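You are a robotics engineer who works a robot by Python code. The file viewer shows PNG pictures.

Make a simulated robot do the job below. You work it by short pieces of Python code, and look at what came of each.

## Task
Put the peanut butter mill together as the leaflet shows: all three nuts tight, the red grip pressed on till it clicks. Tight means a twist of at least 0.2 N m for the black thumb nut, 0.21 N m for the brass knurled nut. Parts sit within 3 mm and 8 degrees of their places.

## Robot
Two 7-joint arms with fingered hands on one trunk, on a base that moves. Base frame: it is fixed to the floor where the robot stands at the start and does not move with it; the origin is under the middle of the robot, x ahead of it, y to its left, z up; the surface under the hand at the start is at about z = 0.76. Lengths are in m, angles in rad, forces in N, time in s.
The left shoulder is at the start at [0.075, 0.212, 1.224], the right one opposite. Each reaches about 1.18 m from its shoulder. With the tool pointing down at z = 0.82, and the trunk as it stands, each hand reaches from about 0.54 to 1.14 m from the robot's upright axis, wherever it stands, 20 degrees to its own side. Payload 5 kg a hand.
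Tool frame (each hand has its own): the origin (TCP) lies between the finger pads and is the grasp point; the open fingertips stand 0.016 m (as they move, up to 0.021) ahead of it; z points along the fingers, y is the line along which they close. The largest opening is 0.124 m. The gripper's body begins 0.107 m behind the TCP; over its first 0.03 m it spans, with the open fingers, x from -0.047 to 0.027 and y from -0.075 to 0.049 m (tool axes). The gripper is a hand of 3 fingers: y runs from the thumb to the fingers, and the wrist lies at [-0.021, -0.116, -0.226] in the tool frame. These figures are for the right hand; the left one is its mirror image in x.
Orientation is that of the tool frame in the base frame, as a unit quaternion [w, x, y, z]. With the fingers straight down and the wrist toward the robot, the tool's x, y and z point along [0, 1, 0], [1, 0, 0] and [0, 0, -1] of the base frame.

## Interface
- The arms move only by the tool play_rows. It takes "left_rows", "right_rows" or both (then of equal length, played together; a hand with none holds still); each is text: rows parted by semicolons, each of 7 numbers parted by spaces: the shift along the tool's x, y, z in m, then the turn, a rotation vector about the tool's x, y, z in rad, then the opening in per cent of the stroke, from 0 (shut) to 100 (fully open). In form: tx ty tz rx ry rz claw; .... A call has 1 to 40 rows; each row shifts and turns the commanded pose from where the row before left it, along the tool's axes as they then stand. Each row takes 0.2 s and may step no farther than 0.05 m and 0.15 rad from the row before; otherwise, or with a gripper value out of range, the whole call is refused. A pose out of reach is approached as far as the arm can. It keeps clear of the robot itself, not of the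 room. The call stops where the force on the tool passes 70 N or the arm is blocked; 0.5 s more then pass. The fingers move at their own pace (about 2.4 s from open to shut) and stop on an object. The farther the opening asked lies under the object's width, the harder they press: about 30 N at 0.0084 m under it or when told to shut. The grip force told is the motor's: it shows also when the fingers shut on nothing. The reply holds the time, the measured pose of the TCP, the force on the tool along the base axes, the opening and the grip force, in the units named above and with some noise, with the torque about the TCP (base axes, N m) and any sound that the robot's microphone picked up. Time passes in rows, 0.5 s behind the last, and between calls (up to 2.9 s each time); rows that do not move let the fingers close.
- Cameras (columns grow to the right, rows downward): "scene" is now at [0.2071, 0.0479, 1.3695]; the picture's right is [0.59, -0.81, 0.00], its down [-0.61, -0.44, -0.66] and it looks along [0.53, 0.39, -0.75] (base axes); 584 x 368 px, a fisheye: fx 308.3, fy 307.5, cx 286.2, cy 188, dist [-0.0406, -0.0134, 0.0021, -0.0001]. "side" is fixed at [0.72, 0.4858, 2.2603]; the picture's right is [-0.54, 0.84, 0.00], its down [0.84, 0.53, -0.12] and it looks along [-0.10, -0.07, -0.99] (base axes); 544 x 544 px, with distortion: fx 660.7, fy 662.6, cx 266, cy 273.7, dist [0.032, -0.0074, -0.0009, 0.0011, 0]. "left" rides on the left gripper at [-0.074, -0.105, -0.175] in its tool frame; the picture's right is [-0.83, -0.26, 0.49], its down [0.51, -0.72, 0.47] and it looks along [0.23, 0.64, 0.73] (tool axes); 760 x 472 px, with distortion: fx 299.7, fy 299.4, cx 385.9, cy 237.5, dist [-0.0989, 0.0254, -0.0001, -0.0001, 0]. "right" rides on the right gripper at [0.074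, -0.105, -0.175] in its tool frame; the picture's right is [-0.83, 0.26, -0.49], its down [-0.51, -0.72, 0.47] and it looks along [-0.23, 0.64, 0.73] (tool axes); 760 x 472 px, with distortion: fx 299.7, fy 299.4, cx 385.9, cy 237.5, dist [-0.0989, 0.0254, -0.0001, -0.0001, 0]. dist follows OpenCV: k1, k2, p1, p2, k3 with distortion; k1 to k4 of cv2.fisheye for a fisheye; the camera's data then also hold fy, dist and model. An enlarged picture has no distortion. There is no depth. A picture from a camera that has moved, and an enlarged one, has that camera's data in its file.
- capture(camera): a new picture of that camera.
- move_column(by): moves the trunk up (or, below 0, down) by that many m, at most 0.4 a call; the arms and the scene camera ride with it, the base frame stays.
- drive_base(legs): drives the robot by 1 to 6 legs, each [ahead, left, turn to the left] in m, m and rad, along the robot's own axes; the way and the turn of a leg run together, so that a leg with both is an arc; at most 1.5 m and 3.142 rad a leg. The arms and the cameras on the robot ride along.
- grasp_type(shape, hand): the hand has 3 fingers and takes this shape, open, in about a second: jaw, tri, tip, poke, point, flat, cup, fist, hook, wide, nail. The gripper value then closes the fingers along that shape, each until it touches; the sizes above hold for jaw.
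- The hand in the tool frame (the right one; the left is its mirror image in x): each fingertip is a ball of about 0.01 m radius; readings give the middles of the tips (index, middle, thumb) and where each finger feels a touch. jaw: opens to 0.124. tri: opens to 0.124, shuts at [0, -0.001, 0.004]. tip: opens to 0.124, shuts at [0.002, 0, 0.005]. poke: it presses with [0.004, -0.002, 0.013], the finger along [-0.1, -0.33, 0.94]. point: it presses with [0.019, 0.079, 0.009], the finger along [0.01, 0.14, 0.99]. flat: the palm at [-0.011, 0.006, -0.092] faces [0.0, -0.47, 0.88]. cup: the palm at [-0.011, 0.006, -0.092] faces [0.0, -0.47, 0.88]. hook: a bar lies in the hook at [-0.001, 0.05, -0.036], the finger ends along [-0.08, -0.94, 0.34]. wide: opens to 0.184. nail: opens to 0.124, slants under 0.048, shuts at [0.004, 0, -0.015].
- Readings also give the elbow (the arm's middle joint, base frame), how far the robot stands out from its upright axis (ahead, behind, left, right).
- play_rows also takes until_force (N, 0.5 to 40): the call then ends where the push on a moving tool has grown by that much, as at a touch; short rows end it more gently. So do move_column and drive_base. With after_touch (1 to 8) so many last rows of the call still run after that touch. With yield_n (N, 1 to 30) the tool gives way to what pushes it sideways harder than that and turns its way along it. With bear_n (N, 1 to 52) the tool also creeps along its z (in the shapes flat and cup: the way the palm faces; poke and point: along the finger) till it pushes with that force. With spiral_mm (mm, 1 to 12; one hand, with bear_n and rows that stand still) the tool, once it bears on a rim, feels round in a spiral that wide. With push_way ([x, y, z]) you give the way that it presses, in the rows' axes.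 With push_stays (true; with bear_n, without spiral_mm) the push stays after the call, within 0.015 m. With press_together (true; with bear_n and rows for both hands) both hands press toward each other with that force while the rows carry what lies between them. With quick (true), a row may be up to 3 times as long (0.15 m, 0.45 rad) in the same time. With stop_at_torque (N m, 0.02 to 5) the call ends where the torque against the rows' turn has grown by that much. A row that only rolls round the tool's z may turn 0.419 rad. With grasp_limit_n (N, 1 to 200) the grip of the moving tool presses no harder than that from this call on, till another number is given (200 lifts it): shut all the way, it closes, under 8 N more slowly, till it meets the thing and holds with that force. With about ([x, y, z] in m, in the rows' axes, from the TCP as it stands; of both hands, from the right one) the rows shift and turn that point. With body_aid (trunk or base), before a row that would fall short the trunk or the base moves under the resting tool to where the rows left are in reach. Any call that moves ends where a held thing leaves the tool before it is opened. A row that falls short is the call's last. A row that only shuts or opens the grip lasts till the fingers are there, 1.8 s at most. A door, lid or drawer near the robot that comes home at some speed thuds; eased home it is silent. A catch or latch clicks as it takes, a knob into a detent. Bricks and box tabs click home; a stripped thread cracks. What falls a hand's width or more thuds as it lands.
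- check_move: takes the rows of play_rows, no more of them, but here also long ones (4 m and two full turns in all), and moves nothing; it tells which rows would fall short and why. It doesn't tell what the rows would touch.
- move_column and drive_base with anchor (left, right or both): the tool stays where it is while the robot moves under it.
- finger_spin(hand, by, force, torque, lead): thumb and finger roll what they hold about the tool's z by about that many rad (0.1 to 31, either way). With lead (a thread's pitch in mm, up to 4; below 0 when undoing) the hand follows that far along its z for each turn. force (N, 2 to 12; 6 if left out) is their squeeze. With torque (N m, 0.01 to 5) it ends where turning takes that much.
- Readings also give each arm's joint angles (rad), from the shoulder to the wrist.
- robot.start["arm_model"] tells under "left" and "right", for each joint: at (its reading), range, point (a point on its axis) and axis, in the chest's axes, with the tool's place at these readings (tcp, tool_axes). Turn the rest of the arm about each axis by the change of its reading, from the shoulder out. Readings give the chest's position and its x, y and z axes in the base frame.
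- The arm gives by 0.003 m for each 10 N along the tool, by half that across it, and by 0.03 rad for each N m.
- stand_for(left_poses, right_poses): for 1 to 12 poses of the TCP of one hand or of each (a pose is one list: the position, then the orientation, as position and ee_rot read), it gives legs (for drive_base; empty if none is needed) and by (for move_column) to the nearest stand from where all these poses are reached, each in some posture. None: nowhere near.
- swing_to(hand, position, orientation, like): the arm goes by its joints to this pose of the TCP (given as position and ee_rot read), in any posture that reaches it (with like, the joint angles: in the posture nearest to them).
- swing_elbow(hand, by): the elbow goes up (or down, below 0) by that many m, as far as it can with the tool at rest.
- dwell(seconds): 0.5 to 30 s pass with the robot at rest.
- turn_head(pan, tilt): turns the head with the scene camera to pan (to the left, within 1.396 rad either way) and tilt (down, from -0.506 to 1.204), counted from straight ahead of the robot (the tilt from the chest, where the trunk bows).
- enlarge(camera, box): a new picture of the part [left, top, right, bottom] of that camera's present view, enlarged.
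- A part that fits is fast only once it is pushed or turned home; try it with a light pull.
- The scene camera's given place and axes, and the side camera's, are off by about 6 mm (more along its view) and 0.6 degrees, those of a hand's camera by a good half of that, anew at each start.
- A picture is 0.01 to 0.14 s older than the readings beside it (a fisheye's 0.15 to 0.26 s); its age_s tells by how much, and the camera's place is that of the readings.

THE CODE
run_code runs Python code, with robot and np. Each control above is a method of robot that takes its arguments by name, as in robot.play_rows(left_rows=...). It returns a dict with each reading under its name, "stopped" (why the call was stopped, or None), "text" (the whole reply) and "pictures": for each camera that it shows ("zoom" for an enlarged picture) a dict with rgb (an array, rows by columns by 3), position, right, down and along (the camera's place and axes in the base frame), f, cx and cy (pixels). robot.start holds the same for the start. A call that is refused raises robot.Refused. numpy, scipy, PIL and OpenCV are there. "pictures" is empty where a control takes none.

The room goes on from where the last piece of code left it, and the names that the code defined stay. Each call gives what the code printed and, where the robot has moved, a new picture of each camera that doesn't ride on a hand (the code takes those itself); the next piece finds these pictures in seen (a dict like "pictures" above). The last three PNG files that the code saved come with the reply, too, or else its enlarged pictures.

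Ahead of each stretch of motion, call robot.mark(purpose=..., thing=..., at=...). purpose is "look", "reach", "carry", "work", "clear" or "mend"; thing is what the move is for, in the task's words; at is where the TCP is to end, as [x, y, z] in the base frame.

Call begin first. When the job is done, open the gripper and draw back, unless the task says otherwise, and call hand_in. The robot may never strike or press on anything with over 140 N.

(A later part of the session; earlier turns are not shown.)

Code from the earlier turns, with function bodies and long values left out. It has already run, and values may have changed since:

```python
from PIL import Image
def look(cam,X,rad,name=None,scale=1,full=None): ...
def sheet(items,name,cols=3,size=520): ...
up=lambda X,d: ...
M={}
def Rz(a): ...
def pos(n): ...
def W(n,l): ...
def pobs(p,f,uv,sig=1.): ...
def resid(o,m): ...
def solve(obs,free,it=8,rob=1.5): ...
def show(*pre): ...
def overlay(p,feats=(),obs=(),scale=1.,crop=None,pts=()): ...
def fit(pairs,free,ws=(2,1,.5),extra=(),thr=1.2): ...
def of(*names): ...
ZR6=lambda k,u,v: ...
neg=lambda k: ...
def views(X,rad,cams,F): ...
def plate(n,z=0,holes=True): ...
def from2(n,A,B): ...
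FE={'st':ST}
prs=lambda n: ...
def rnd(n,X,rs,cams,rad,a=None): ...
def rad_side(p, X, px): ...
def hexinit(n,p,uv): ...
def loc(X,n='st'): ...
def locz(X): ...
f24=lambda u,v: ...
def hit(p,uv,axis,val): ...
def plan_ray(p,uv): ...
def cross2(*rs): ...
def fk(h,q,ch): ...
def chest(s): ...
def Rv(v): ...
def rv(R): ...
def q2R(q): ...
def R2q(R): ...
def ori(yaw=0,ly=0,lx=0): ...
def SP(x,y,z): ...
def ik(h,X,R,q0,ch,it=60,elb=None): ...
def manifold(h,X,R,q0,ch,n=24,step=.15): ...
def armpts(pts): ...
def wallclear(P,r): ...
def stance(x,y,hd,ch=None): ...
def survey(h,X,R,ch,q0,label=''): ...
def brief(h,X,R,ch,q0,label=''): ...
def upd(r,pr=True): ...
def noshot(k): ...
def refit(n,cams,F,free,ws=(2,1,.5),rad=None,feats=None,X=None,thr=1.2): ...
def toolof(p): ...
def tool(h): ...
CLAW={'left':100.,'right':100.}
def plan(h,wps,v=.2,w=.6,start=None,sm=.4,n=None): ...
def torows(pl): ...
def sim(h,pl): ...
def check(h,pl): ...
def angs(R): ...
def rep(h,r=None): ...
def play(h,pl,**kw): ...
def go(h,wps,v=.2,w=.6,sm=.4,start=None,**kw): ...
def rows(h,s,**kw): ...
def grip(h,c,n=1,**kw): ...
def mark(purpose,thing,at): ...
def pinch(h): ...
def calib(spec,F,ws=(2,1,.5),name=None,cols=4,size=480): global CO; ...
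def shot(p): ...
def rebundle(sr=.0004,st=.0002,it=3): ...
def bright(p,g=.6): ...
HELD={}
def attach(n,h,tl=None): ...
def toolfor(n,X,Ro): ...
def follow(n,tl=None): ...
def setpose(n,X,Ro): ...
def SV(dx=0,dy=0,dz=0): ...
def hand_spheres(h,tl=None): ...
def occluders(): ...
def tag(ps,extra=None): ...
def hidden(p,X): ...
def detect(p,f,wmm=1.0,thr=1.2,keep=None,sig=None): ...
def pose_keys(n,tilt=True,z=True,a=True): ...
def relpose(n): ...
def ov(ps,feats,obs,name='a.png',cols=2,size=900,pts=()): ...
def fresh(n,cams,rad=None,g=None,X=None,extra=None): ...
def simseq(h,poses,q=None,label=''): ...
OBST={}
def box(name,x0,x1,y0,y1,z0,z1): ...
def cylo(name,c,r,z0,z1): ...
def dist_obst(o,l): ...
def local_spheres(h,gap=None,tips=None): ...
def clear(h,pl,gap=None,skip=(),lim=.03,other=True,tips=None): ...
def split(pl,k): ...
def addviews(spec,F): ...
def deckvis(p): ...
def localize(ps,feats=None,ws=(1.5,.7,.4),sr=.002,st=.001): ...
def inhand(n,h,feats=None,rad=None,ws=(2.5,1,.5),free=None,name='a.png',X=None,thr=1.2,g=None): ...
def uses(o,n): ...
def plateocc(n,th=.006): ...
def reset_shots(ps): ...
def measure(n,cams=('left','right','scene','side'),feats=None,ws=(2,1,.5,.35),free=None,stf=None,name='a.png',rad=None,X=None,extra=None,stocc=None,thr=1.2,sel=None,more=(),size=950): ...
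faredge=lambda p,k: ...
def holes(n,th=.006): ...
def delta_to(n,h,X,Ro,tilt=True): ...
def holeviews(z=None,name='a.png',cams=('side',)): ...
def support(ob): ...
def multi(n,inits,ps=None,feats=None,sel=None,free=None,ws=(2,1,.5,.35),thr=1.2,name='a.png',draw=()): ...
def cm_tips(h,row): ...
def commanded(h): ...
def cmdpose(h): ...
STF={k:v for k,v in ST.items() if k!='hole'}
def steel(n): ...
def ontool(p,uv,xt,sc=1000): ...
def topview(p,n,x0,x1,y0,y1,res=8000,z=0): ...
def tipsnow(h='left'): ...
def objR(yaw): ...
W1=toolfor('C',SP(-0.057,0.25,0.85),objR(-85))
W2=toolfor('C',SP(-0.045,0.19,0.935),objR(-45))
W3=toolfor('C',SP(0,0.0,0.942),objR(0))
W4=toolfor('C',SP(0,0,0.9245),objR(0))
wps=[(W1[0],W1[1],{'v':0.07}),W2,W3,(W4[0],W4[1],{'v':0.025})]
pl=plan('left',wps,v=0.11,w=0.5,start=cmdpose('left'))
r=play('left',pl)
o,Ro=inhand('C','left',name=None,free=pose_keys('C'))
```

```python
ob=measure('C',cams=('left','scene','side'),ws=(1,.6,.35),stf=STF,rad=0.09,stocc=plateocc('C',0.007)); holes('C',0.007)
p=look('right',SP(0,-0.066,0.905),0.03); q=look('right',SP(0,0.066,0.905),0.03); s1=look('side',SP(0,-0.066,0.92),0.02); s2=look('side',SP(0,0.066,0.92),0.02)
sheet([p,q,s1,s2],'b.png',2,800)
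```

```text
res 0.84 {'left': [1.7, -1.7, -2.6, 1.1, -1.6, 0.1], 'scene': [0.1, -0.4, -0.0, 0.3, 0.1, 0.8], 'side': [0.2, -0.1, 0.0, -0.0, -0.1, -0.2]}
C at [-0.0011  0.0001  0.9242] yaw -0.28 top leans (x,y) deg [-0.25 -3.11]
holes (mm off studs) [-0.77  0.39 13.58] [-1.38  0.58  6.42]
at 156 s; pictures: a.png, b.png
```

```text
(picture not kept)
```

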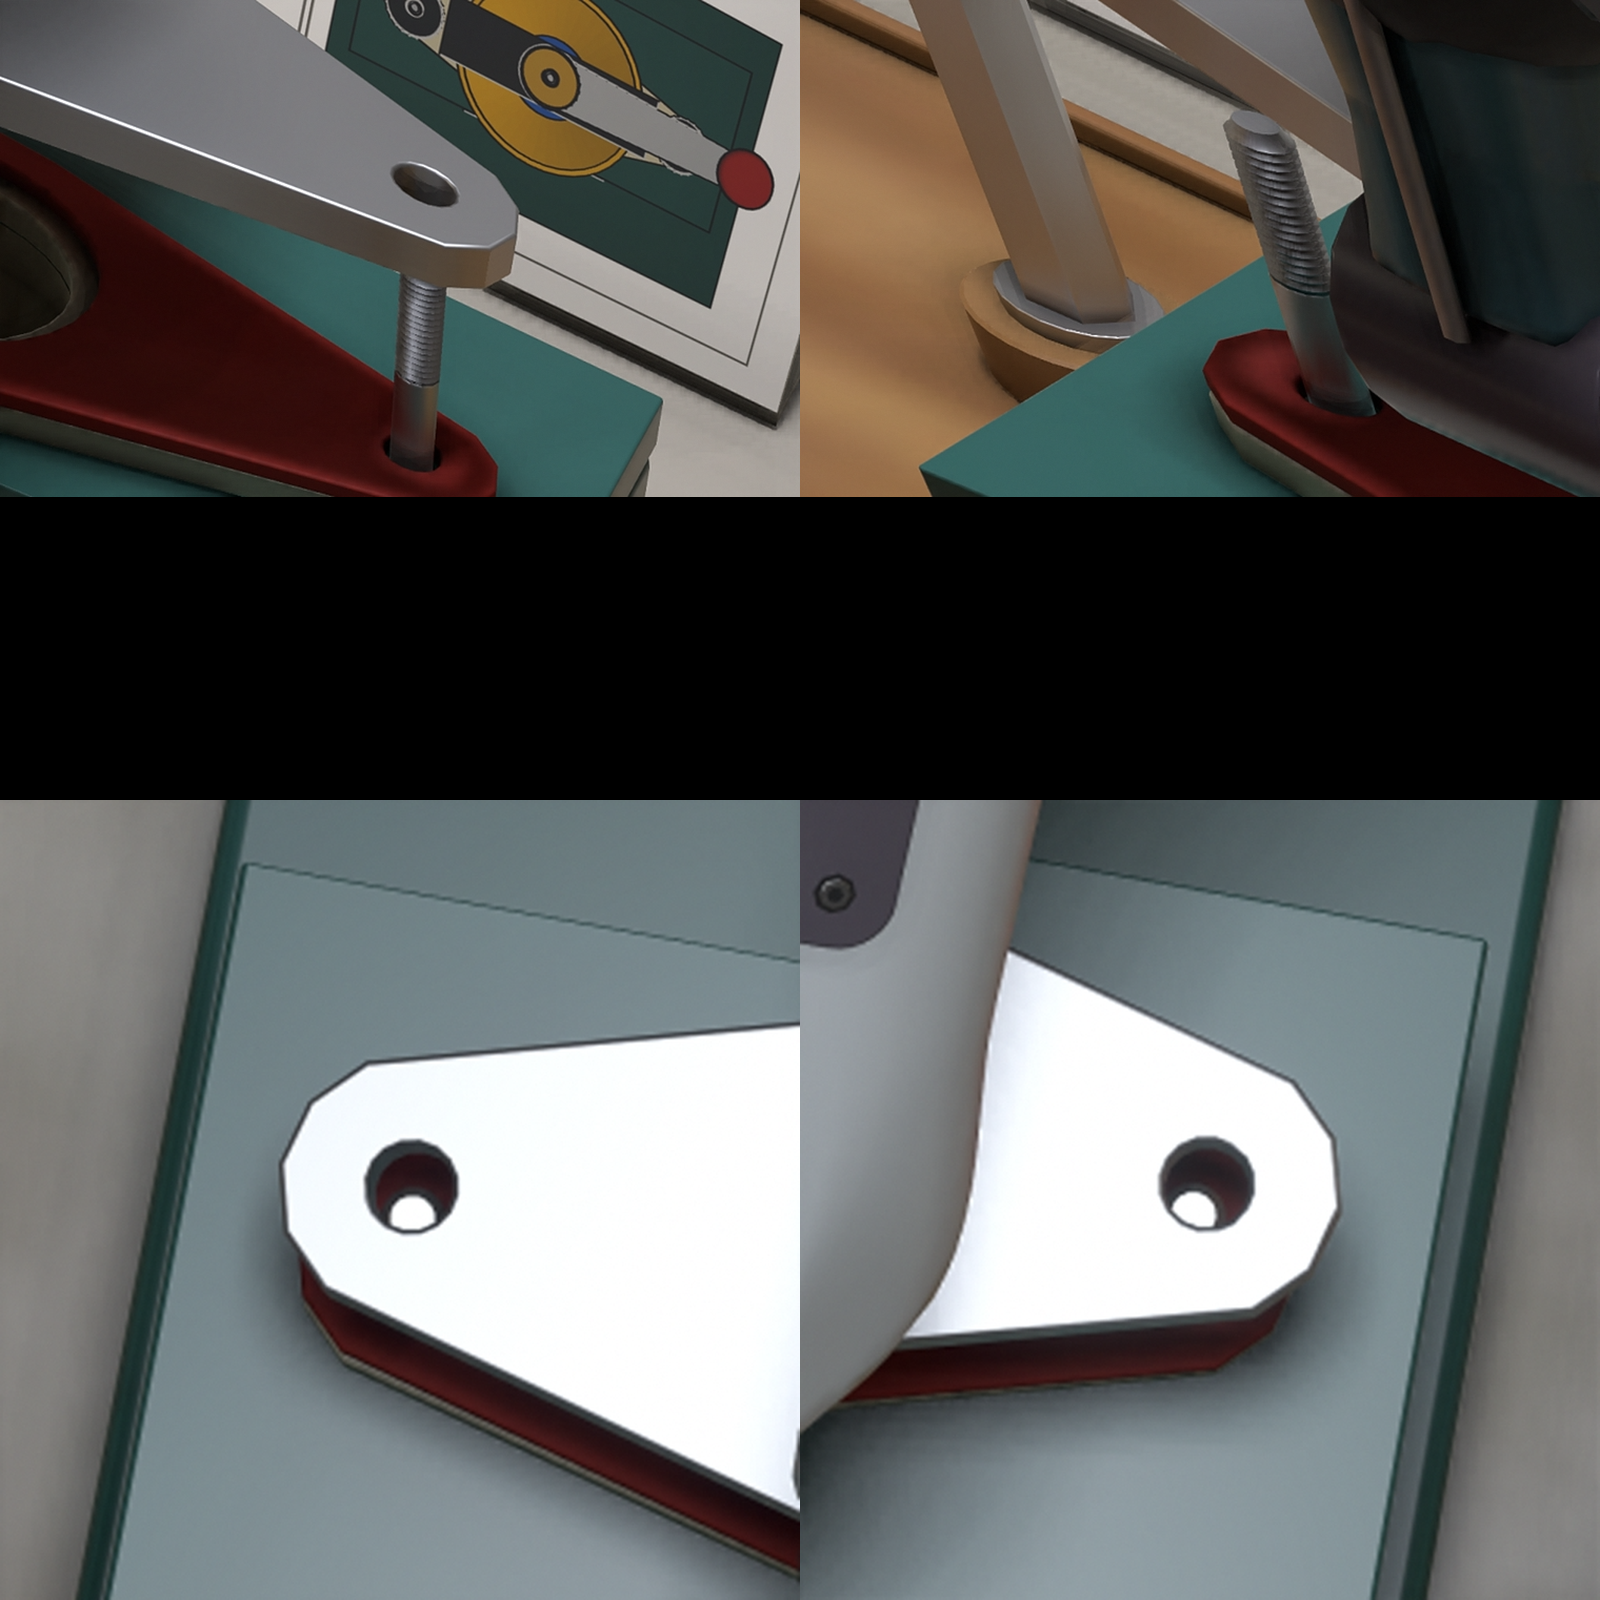

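```python
attach('C','left')
def nudge(h,d,dyaw=0,about=None,n=2,claw=None,**kw):
    """relative move in stand axes (d), yaw in deg about the point `about`; returns the row list"""
    x,R=tool(h); c=x if about is None else about
    dR=Rz(np.radians(dyaw)); X=c+dR@(x-c)+Rz(M['st.a'])@np.array(d,float)
    t=R.T@(X-x)/n; w=R.T@np.array([0,0,np.radians(dyaw)])/n
    return ['%.5f %.5f %.5f %.5f %.5f %.5f %g'%(*t,*w,CLAW[h] if claw is None else claw)]*n
mark('carry','steel sieve plate',SP(0,0,0.878))
rs=nudge('left',(0.0011,-0.0004,-0.003),0.28,pos('C'),2)+nudge('left',(0,0,-0.005),n=3)
r=rows('left',';'.join(rs),until_force=2)
follow('C')
ob=measure('C',cams=('left','scene','side'),ws=(1.5,.8,.4),stf=STF,rad=0.09,stocc=plateocc('C',0.007),name=None); holes('C',0.007)
s1=look('side',SP(0,-0.066,0.92),0.02); s2=look('side',SP(0,0.066,0.92),0.02)
sheet([s1,s2,look('right',SP(0,0,0.905),0.09),look('scene',SP(0,0,0.905),0.09)],'b.png',2,700)
```

```text
left t 157.6 at [-0.0007  0.002   0.9117] ang [-0.56  1.12  1.39] F [-0.5 -1.1 -3.2] T [ 0.    0.03 -0.01] gap 0.0508 grip 16.0
   tips [[-0.003, 0.0328, -0.0119], [0.0128, -0.0026, -0.0707], [-0.0034, -0.0354, -0.0142]] q [1.051, 0.749, -0.33, 1.881, 0.527, -1.555, 0.672] elb [-0.42  0.29  0.94] clr [0.186 0.487 0.184]
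   ! left_touch: [[0.0002, 0.0293, -0.0035], -, [-0.0013, -0.0284, -0.0036]]
   ! left joints allow a turn about the tool's z of: [3.665, -2.094]
res 0.85 {'left': [-1.5, 0.7, -1.6, -0.6, -1.1, -0.9], 'scene': [0.2, -1.4, 1.2, 0.8, 0.1, 0.7], 'side': [0.2, 0.0, 0.0, 0.1, -0.1, -0.2]}
C at [ 0.0008 -0.0002  0.9172] yaw 0.19 top leans (x,y) deg [-0.27 -3.32]
holes (mm off studs) [0.62 0.13 6.82] [ 1.08  0.35 -0.81]
at 158 s; pictures: scene, side, b.png
```

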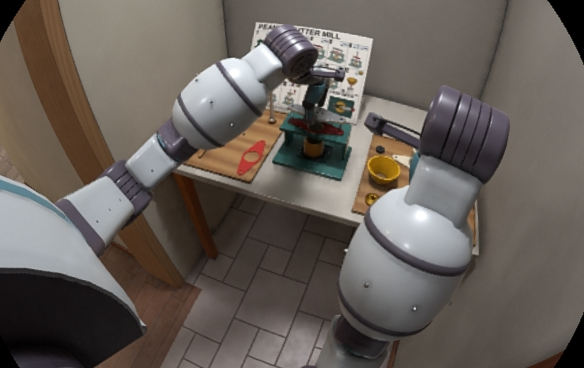

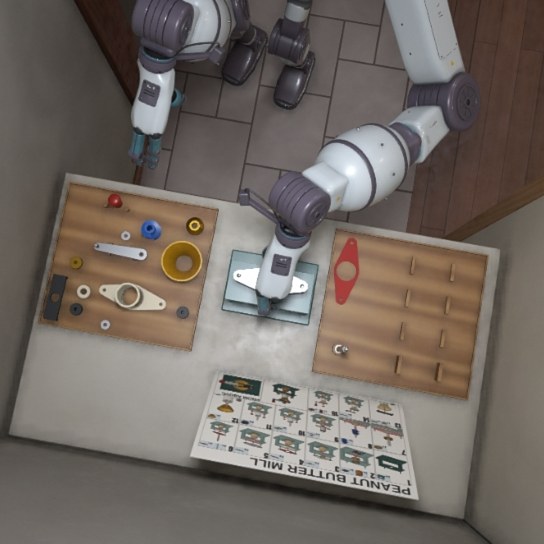

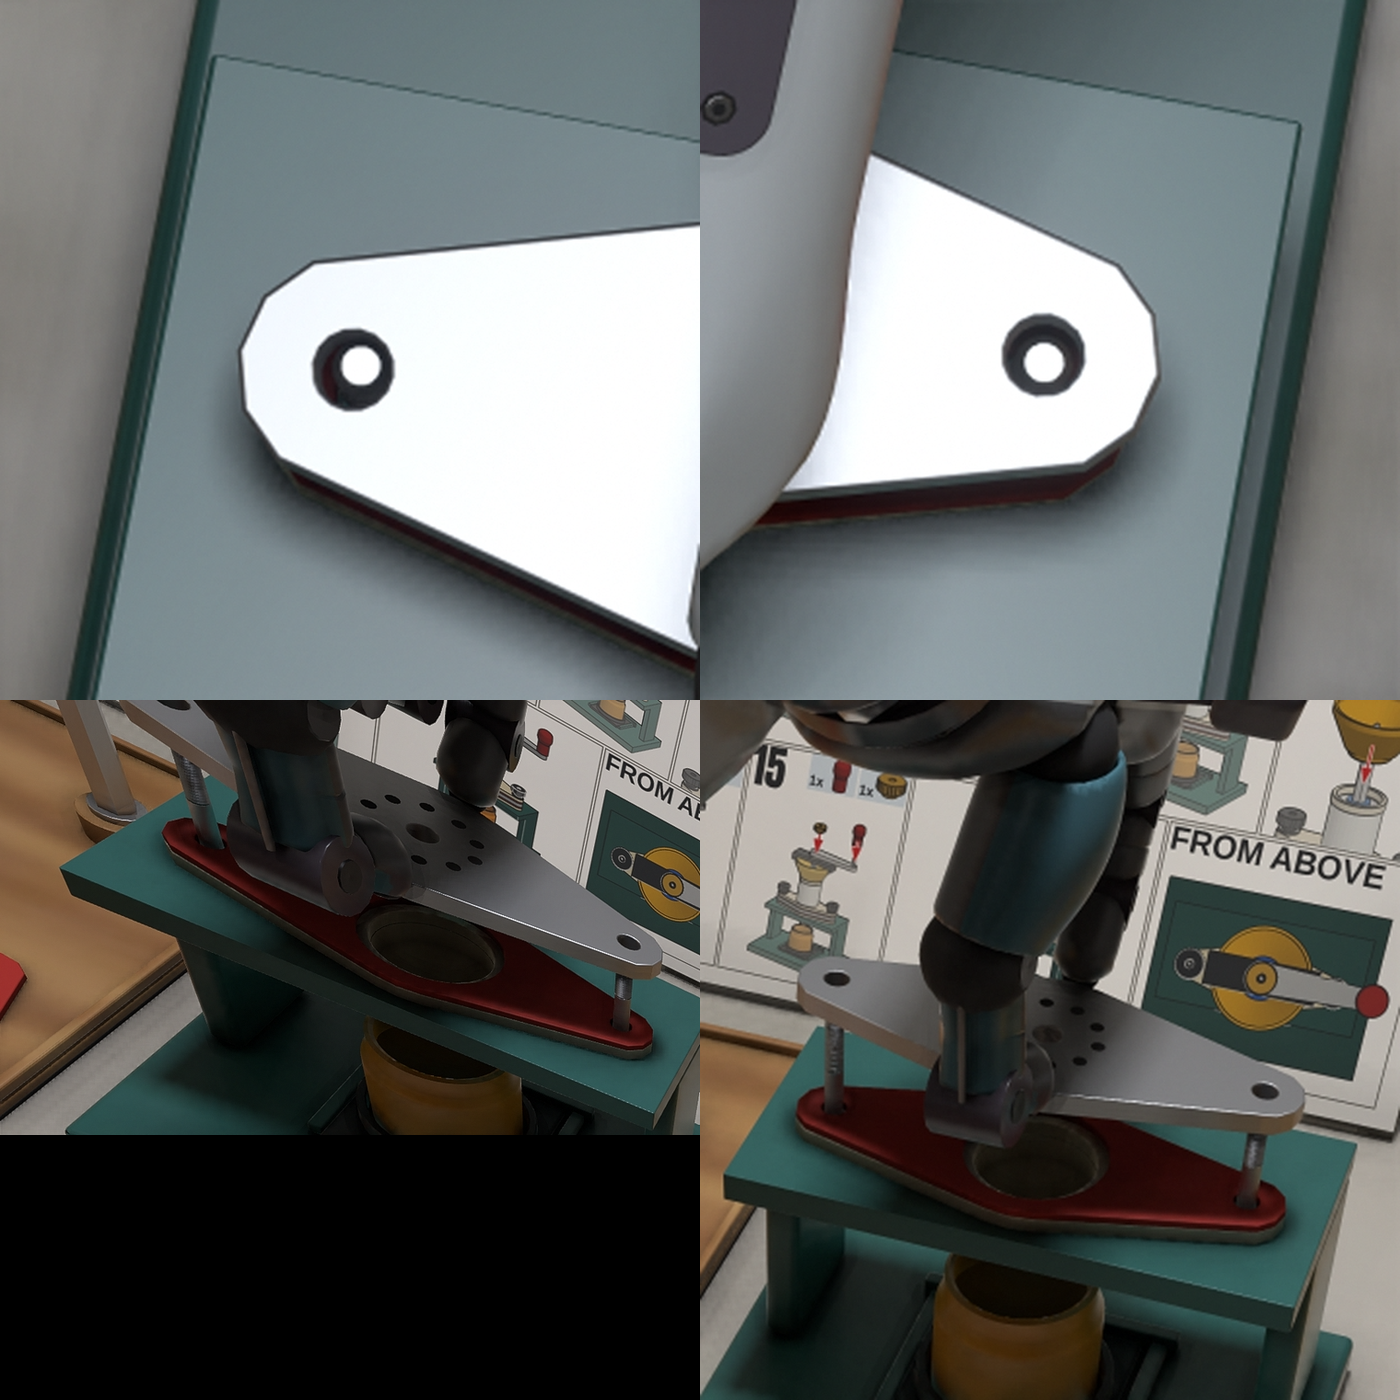

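```python
attach('C','left')
rs=nudge('left',(-0.0007,-0.0001,-0.002),-0.1,pos('C'),1)+nudge('left',(0,0,-0.012),n=5)
r=rows('left',';'.join(rs),until_force=2)
follow('C')
ob=measure('C',cams=('left','scene','side'),ws=(1.5,.8,.4),stf=STF,rad=0.09,stocc=plateocc('C',0.007),name=None); holes('C',0.007)
sheet([look('right',SP(0,0,0.90),0.09),look('scene',SP(0,0,0.90),0.09)],'b.png',2,800)
```

```text
left t 159.2 at [-0.0021  0.0004  0.8959] ang [-0.63  1.23  1.3 ] F [-0.3 -0.3 -2.5] T [ 0.01 -0.   -0.01] gap 0.0508 grip 15.8
   tips [[-0.003, 0.0328, -0.0119], [0.0128, -0.0026, -0.0707], [-0.0034, -0.0354, -0.0142]] q [1.03, 0.747, -0.332, 1.876, 0.515, -1.531, 0.674] elb [-0.43  0.29  0.93] clr [0.187 0.487 0.177]
   ! left_touch: [[0.0004, 0.0302, -0.0031], -, [-0.0004, -0.0276, -0.0042]]
   ! left joints allow a turn about the tool's z of: [3.665, -0.873]
res 0.77 {'left': [1.4, -5.6, 1.1, -0.1, -0.6, 1.1], 'scene': [0.1, 1.1, -2.9, -0.6, 0.4, 0.2], 'side': [-0.0, -0.2, -0.0, -0.2, 0.0, -0.1]}
C at [ 0.0006 -0.0008  0.901 ] yaw 0.13 top leans (x,y) deg [ 0.52 -3.88]
holes (mm off studs) [ 0.43 -0.49 -8.65] [  0.7   -0.19 -17.58]
at 159 s; pictures: scene, side, b.png
```

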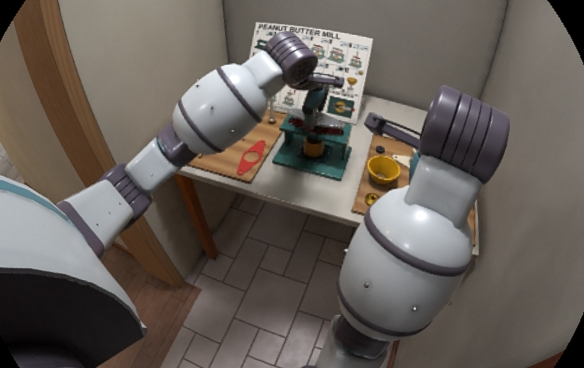

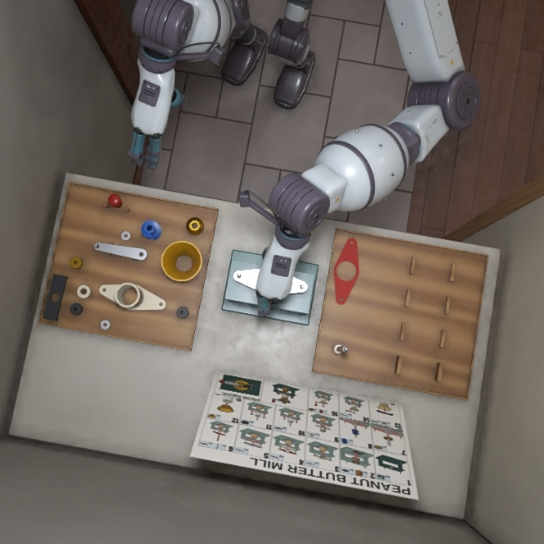

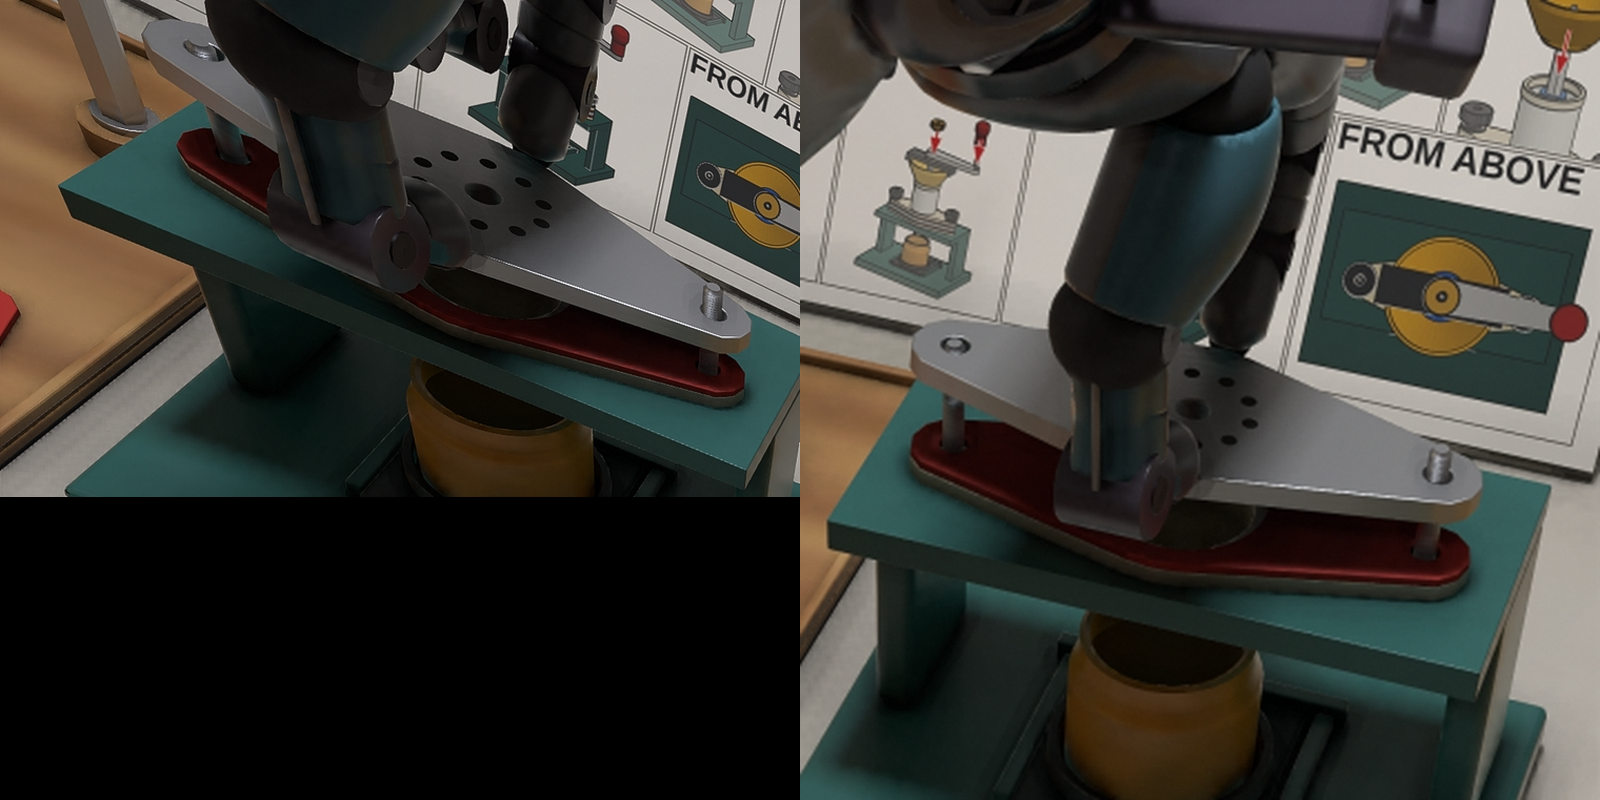

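```python
attach('C','left')
rs=nudge('left',(-0.0003,0.0004,-0.012),n=3)+nudge('left',(0,0,-0.010),n=5)
r=rows('left',';'.join(rs),until_force=3.5)
follow('C'); relpose('C')
sheet([look('right',SP(0,0,0.89),0.09),look('scene',SP(0,0,0.89),0.09)],'b.png',2,800)
```

```text
left t 161.7 at [-0.0027  0.002   0.8777] ang [-0.52  1.12  1.41] F [-0.1  0.2 -1.7] T [ 0.01 -0.04  0.04] gap 0.0506 grip 15.7
   tips [[-0.003, 0.0334, -0.013], [0.0128, -0.0026, -0.0707], [-0.0032, -0.0338, -0.0142]] q [1.002, 0.744, -0.335, 1.869, 0.499, -1.499, 0.677] elb [-0.44  0.29  0.93] clr [0.19  0.488 0.168]
   ! left_touch: [[0.0005, 0.0298, -0.003], -, [-0.0014, -0.0276, -0.0034]]
   ! left joints allow a turn about the tool's z of: [3.665, -0.873]
   ! stopped in row 8 (left hand): the force on the tool changed by as much as was asked; the commanded pose now lies on the row's line, as far along as the tool got
C at [-0.      0.0008  0.8829] yaw 0.25 top leans (x,y) deg [ 0.41 -3.98]
at 162 s; pictures: scene, side, b.png
```

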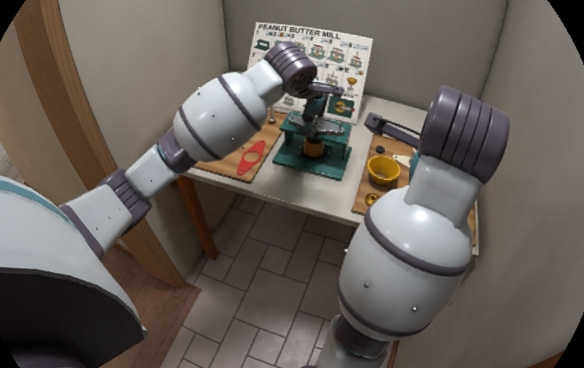

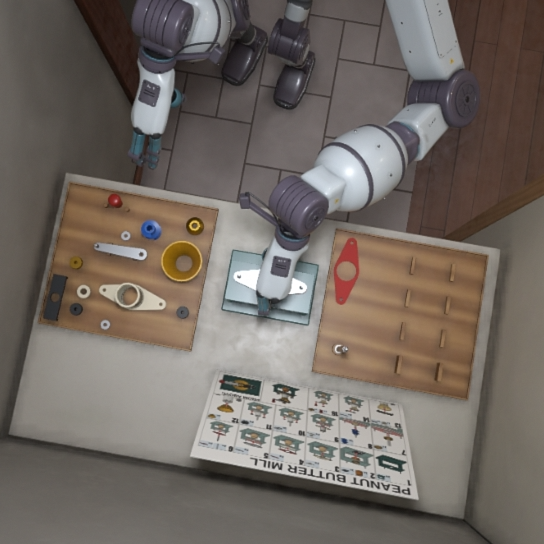

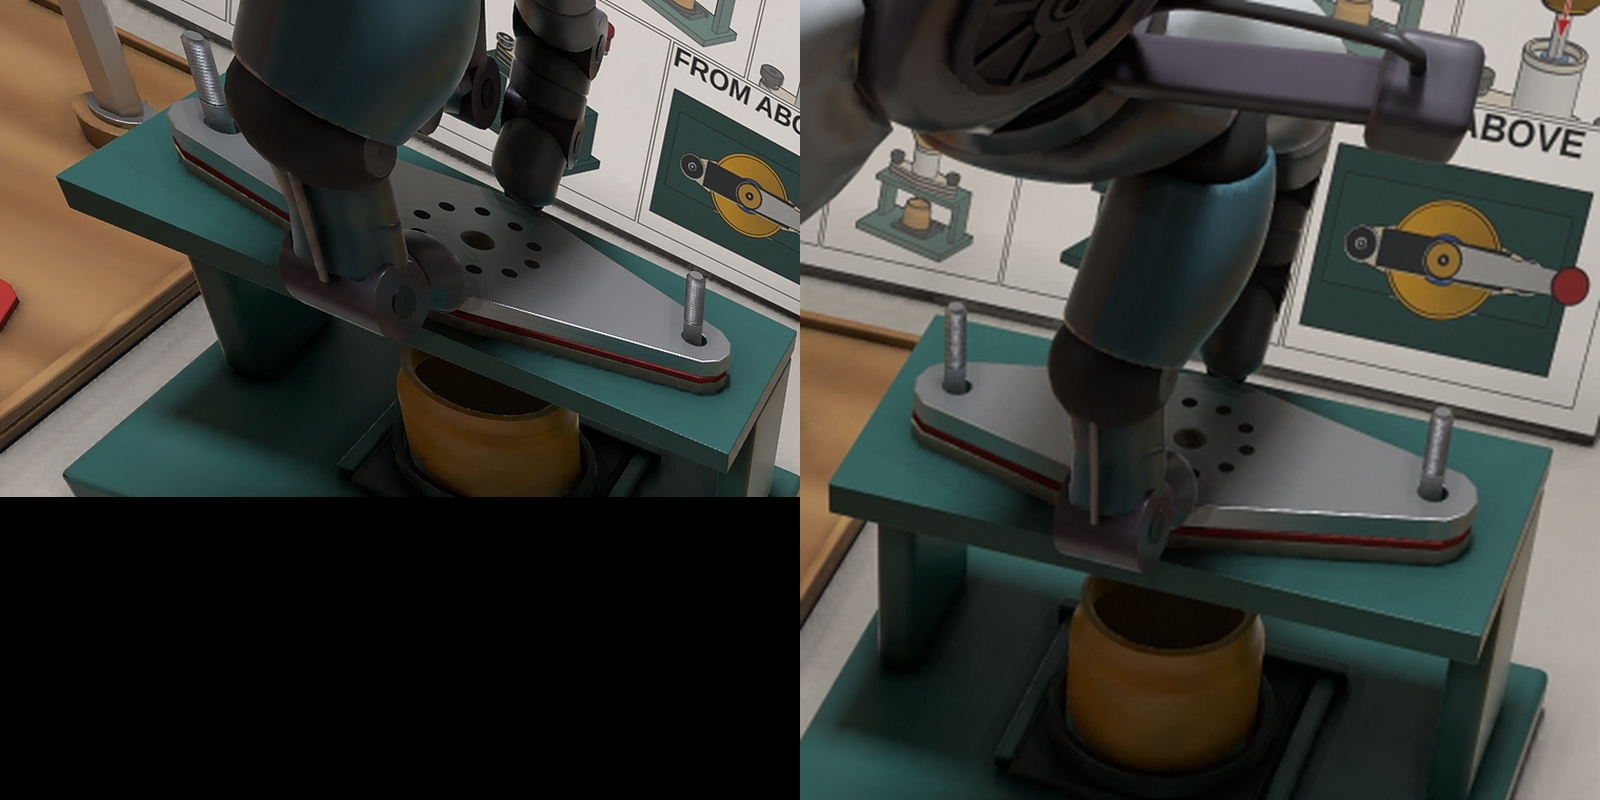

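```python
mark('clear','steel sieve plate',SP(0,0,0.925))
r=grip('left',46,1)
HELD.pop('C',None)
setpose('C',SP(0,0,0.8822),objR(0))
print([k for k in M if k.startswith('g1.')], locz(pos('g1')), np.degrees(M['g1.a']-M['st.a']), FE.get('g1',{}).keys(), FE['B'].keys())
x,R=tool('left')
Xg=W('g1',[0,0.0495,0]); print(locz(Xg))
wps=[(up(x,0.05),R,{'v':0.09}),(SP(-0.015,0.125,0.925),ori(-1.3,0,1)),(SP(-0.0175,0.163,0.87),ori(-1.3,0,1),{'claw':41}),(SP(-0.0175,0.163,0.80),ori(-1.3,0,1),{'v':0.09})]
pl=plan('left',wps,v=0.16)
clear('left',pl); sim('left',pl)
```

```text
left t 163.0 at [-0.0027  0.0019  0.8778] ang [-0.52  1.12  1.4 ] F [0.6 0.2 1.3] T [-0.01  0.   -0.03] gap 0.0575 grip 0.0
   tips [[-0.0014, 0.0393, -0.0052], [0.0126, -0.0034, -0.0702], [-0.0003, -0.0385, -0.0092]] q [1.002, 0.744, -0.335, 1.868, 0.499, -1.499, 0.675] elb [-0.44  0.29  0.93] clr [0.19  0.488 0.168]
   ! left_mean force: [0.11, 0.15, 0.15]
   ! left_touch: [[-0.0001, 0.0299, -0.0047], -, [-0.0025, -0.0286, -0.0051]]
   ! right_mean force: [-0.06, 0.08, 0.04]
   ! left joints allow a turn about the tool's z of: [3.665, -0.873]
['g1.x', 'g1.y', 'g1.z', 'g1.a'] [-0.0675  0.1639  0.7682] -91.27423086074377 dict_keys(['e0', 'e1', 'e2', 'e3', 'hL', 'hR', 'c']) dict_keys(['e0', 'e1', 'e2', 'e3', 'hL', 'hR', 'c'])
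[-0.018   0.1628  0.7682]
clear: deck 10.4 mm (row 1), studL 24.6 mm (row 6), table 27.8 mm (row 15), stack 2.8 mm (row 1)
sim rows 15 q [ 0.69  0.91 -0.11  1.8   0.63 -1.23  0.52] minmargin [1.84 1.15 2.23 0.61 2.16 0.44 2.33] elb [-0.53  0.38  0.94] clr [0.125 0.487 0.163]
at 163 s; pictures: scene, side
```

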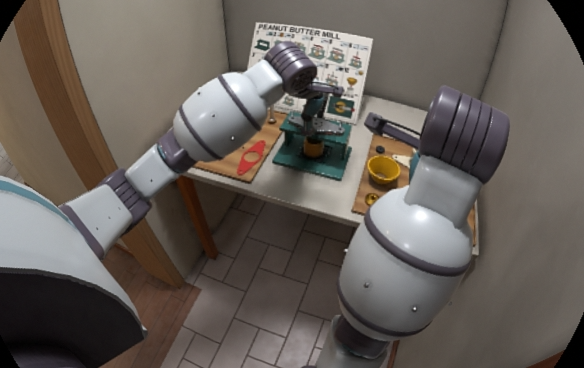

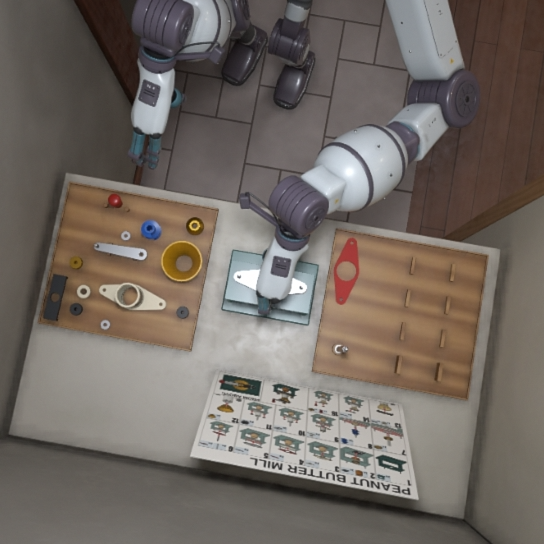

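```python
r=rows('left','0 0 -0.002 0 0 0 49;0 0 -0.005 0 0 0 49')
x,R=tool('left')
mark('reach','second red gasket',SP(-0.018,0.163,0.768))
wps=[(up(x,0.045),R,{'v':0.1}),(SP(-0.015,0.125,0.928),ori(-1.3,0,1)),(SP(-0.0175,0.163,0.87),ori(-1.3,0,1),{'claw':40}),(SP(-0.0175,0.163,0.785),ori(-1.3,0,1),{'v':0.09})]
r=go('left',wps,v=0.16)
o,Ro=inhand('g1','left',name='b.png',rad=0.095)
x,R=tool('left'); print('pinch pt in tool',R.T@(o+Ro@np.array([0,0.0495,0])-x))
ob=measure('C',cams=('scene','side'),ws=(1.5,.8,.4),stf=STF,rad=0.09,name=None)
```

```text
left t 163.8 at [-0.0033  0.0015  0.8839] ang [-0.56  1.16  1.36] F [ 0.1 -0.3  0. ] T [ 0.01 -0.   -0.04] gap 0.0611 grip 0.2
   tips [[-0.0015, 0.0403, -0.0035], [0.013, -0.003, -0.0677], [-0.0013, -0.0408, -0.0049]] q [1.009, 0.744, -0.333, 1.874, 0.503, -1.511, 0.677] elb [-0.43  0.29  0.93] clr [0.19  0.487 0.171]
   ! left joints allow a turn about the tool's z of: [3.665, -0.873]
left t 167.5 at [-0.0176  0.1636  0.7851] ang [-1.35  0.02  0.96] F [-0.5 -0.1  0.3] T [0.01 0.02 0.02] gap 0.05 grip 0.0
   tips [[-0.0027, 0.0339, -0.0135], [0.0135, -0.0043, -0.0574], [-0.0028, -0.0363, -0.0147]] q [0.682, 0.897, -0.115, 1.778, 0.621, -1.203, 0.508] elb [-0.53  0.37  0.93] clr [0.132 0.601 0.154]
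   ! left joints allow a turn about the tool's z of: [3.491, -1.396]
g1 res 0.68 seen at [-0.0696  0.1641  0.7693] in tool [-0.0008 -0.0522  0.0149] yaw to tool -89.92
pinch pt in tool [-0.0007 -0.0027  0.0158]
res 0.53 {'scene': [-0.4, -0.5, -0.0, 0.4, -0.4, 0.7], 'side': [-0.0, -0.1, -0.0, -0.0, 0.0, -0.2]}
C at [-0.0001 -0.0006  0.8822] yaw 0.02 top leans (x,y) deg [-0.12  0.02]
at 168 s; pictures: scene, side, b.png
```

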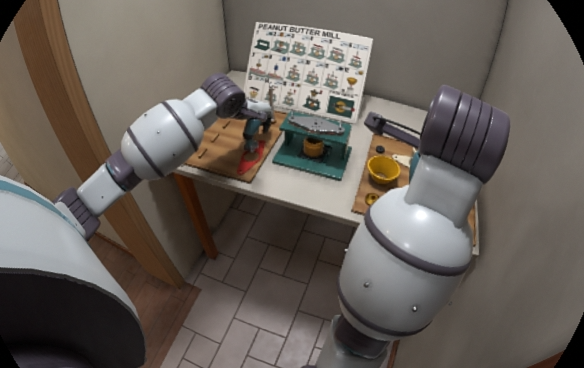

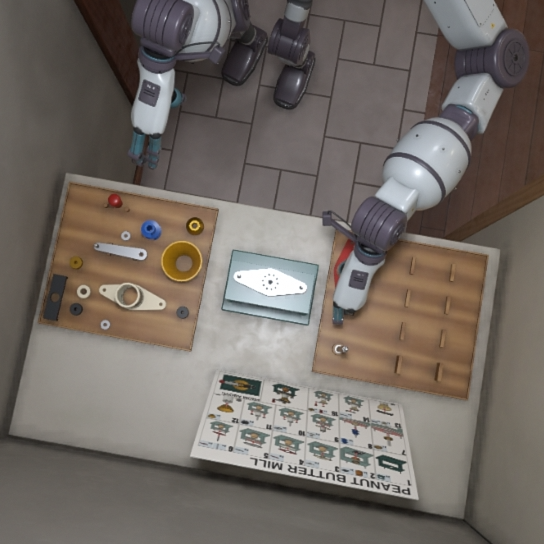

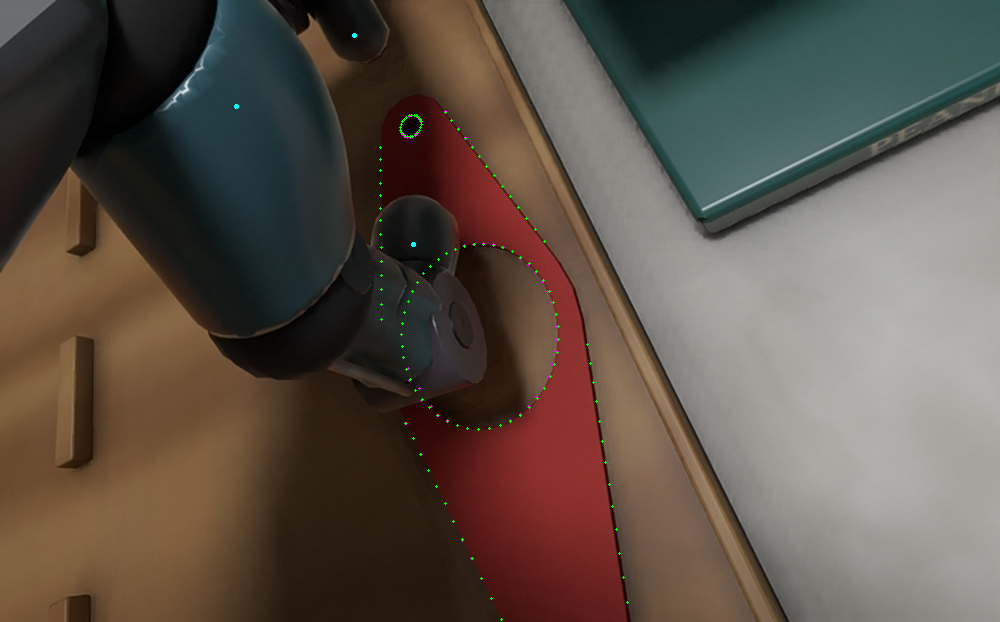

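```python
setpose('g1',o,Ro); print({k:round(v,5) for k,v in M.items() if k.startswith('g') and k[2]!='.'})
r=rows('left','0.001 -0.0018 0.004 0 0 0 40;0.0011 -0.0019 0.004 0 0 0 40;0 0 0.003 0 0 0 40;0 0 0.002 0 0 0 40')
o,Ro=inhand('g1','left',name='b.png',rad=0.095)
x,R=tool('left'); print('pinch pt in tool',R.T@(o+Ro@np.array([0,0.0495,0])-x))
```

```text
{}
left t 168.6 at [-0.0185  0.1658  0.7715] ang [-1.39 -0.04  1.1 ] F [ 0.2 -0.2 -0.7] T [-0.01 -0.02 -0.01] gap 0.05 grip 0.1
   tips [[-0.0027, 0.0339, -0.0135], [0.0135, -0.0043, -0.0574], [-0.0028, -0.0363, -0.0147]] q [0.661, 0.89, -0.113, 1.772, 0.609, -1.178, 0.506] elb [-0.54  0.37  0.93] clr [0.132 0.601 0.145]
   ! left joints allow a turn about the tool's z of: [3.491, -1.396]
g1 res 0.88 seen at [-0.0678  0.1646  0.7688] in tool [-0.0024 -0.0493  0.0017] yaw to tool -89.85
pinch pt in tool [-0.0023  0.0001  0.0027]
at 169 s; pictures: scene, side, b.png
```

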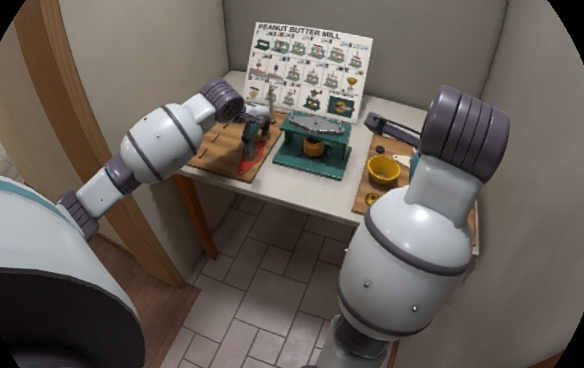

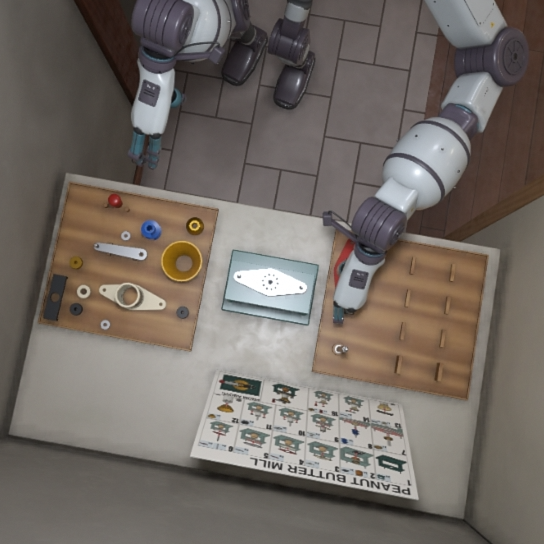

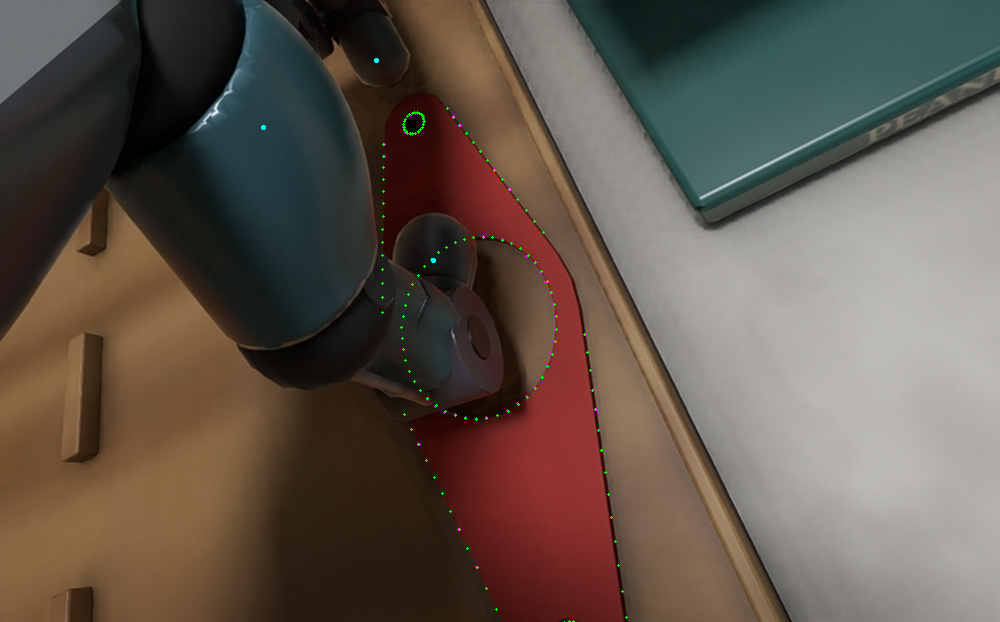

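```python
setpose('g1',o,Ro); print([(k,round(float(v),5)) for k,v in M.items() if k.split('.')[0] in ('gk','g','gs','gas','pl','sp')])
r=rows('left','0.0003 -0.0007 0.002 0 0 0 40;'+';'.join(['0 0 0.0012 0 0 0 40']*7),until_force=5)
T=tipsnow()
o,Ro=inhand('g1','left',name=None,rad=0.095)
x,R=tool('left'); print('pinch pt in tool',R.T@(o+Ro@np.array([0,0.0495,0])-x))
def gam(p,g=0.5): return None if p is None else Image.fromarray(np.clip((p['rgb']/255.)**g*255,0,255).astype(np.uint8))
sheet([gam(look('left',T[0],0.025)),gam(look('left',T[2],0.03)),gam(look('scene',x,0.05)),gam(look('right',x,0.05))],'a.png',2,800)
```

```text
[('pl.hr', 0.0038), ('pl.w1', 0.02676), ('pl.w2', 0.01199), ('gk.r', 0.02245), ('sp.r', 0.01901)]
left t 170.8 at [-0.0195  0.1674  0.764 ] ang [-1.37 -0.06  1.49] F [ 1.1 -0.3  4.7] T [-0.03 -0.13  0.02] gap 0.0489 grip 0.1
   tips [[-0.0035, 0.0346, -0.0143], [0.0135, -0.0043, -0.0574], [-0.0028, -0.0363, -0.0147]] q [0.649, 0.885, -0.113, 1.765, 0.602, -1.159, 0.504] elb [-0.54  0.37  0.93] clr [0.133 0.601 0.14 ]
   ! left_touch: [[-0.0034, 0.0292, -0.0034], -, -]
   ! left joints allow a turn about the tool's z of: [3.491, -1.396]
tips [array([0.0146, 0.163 , 0.7792]), array([-0.025 ,  0.1809,  0.8213]), array([-0.0562,  0.1654,  0.7777])]
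g1 res 0.90 seen at [-0.0682  0.1646  0.7697] in tool [-0.0039 -0.0485 -0.007 ] yaw to tool -89.89
pinch pt in tool [-0.0038  0.001  -0.0057]
at 171 s; pictures: scene, side, a.png
```

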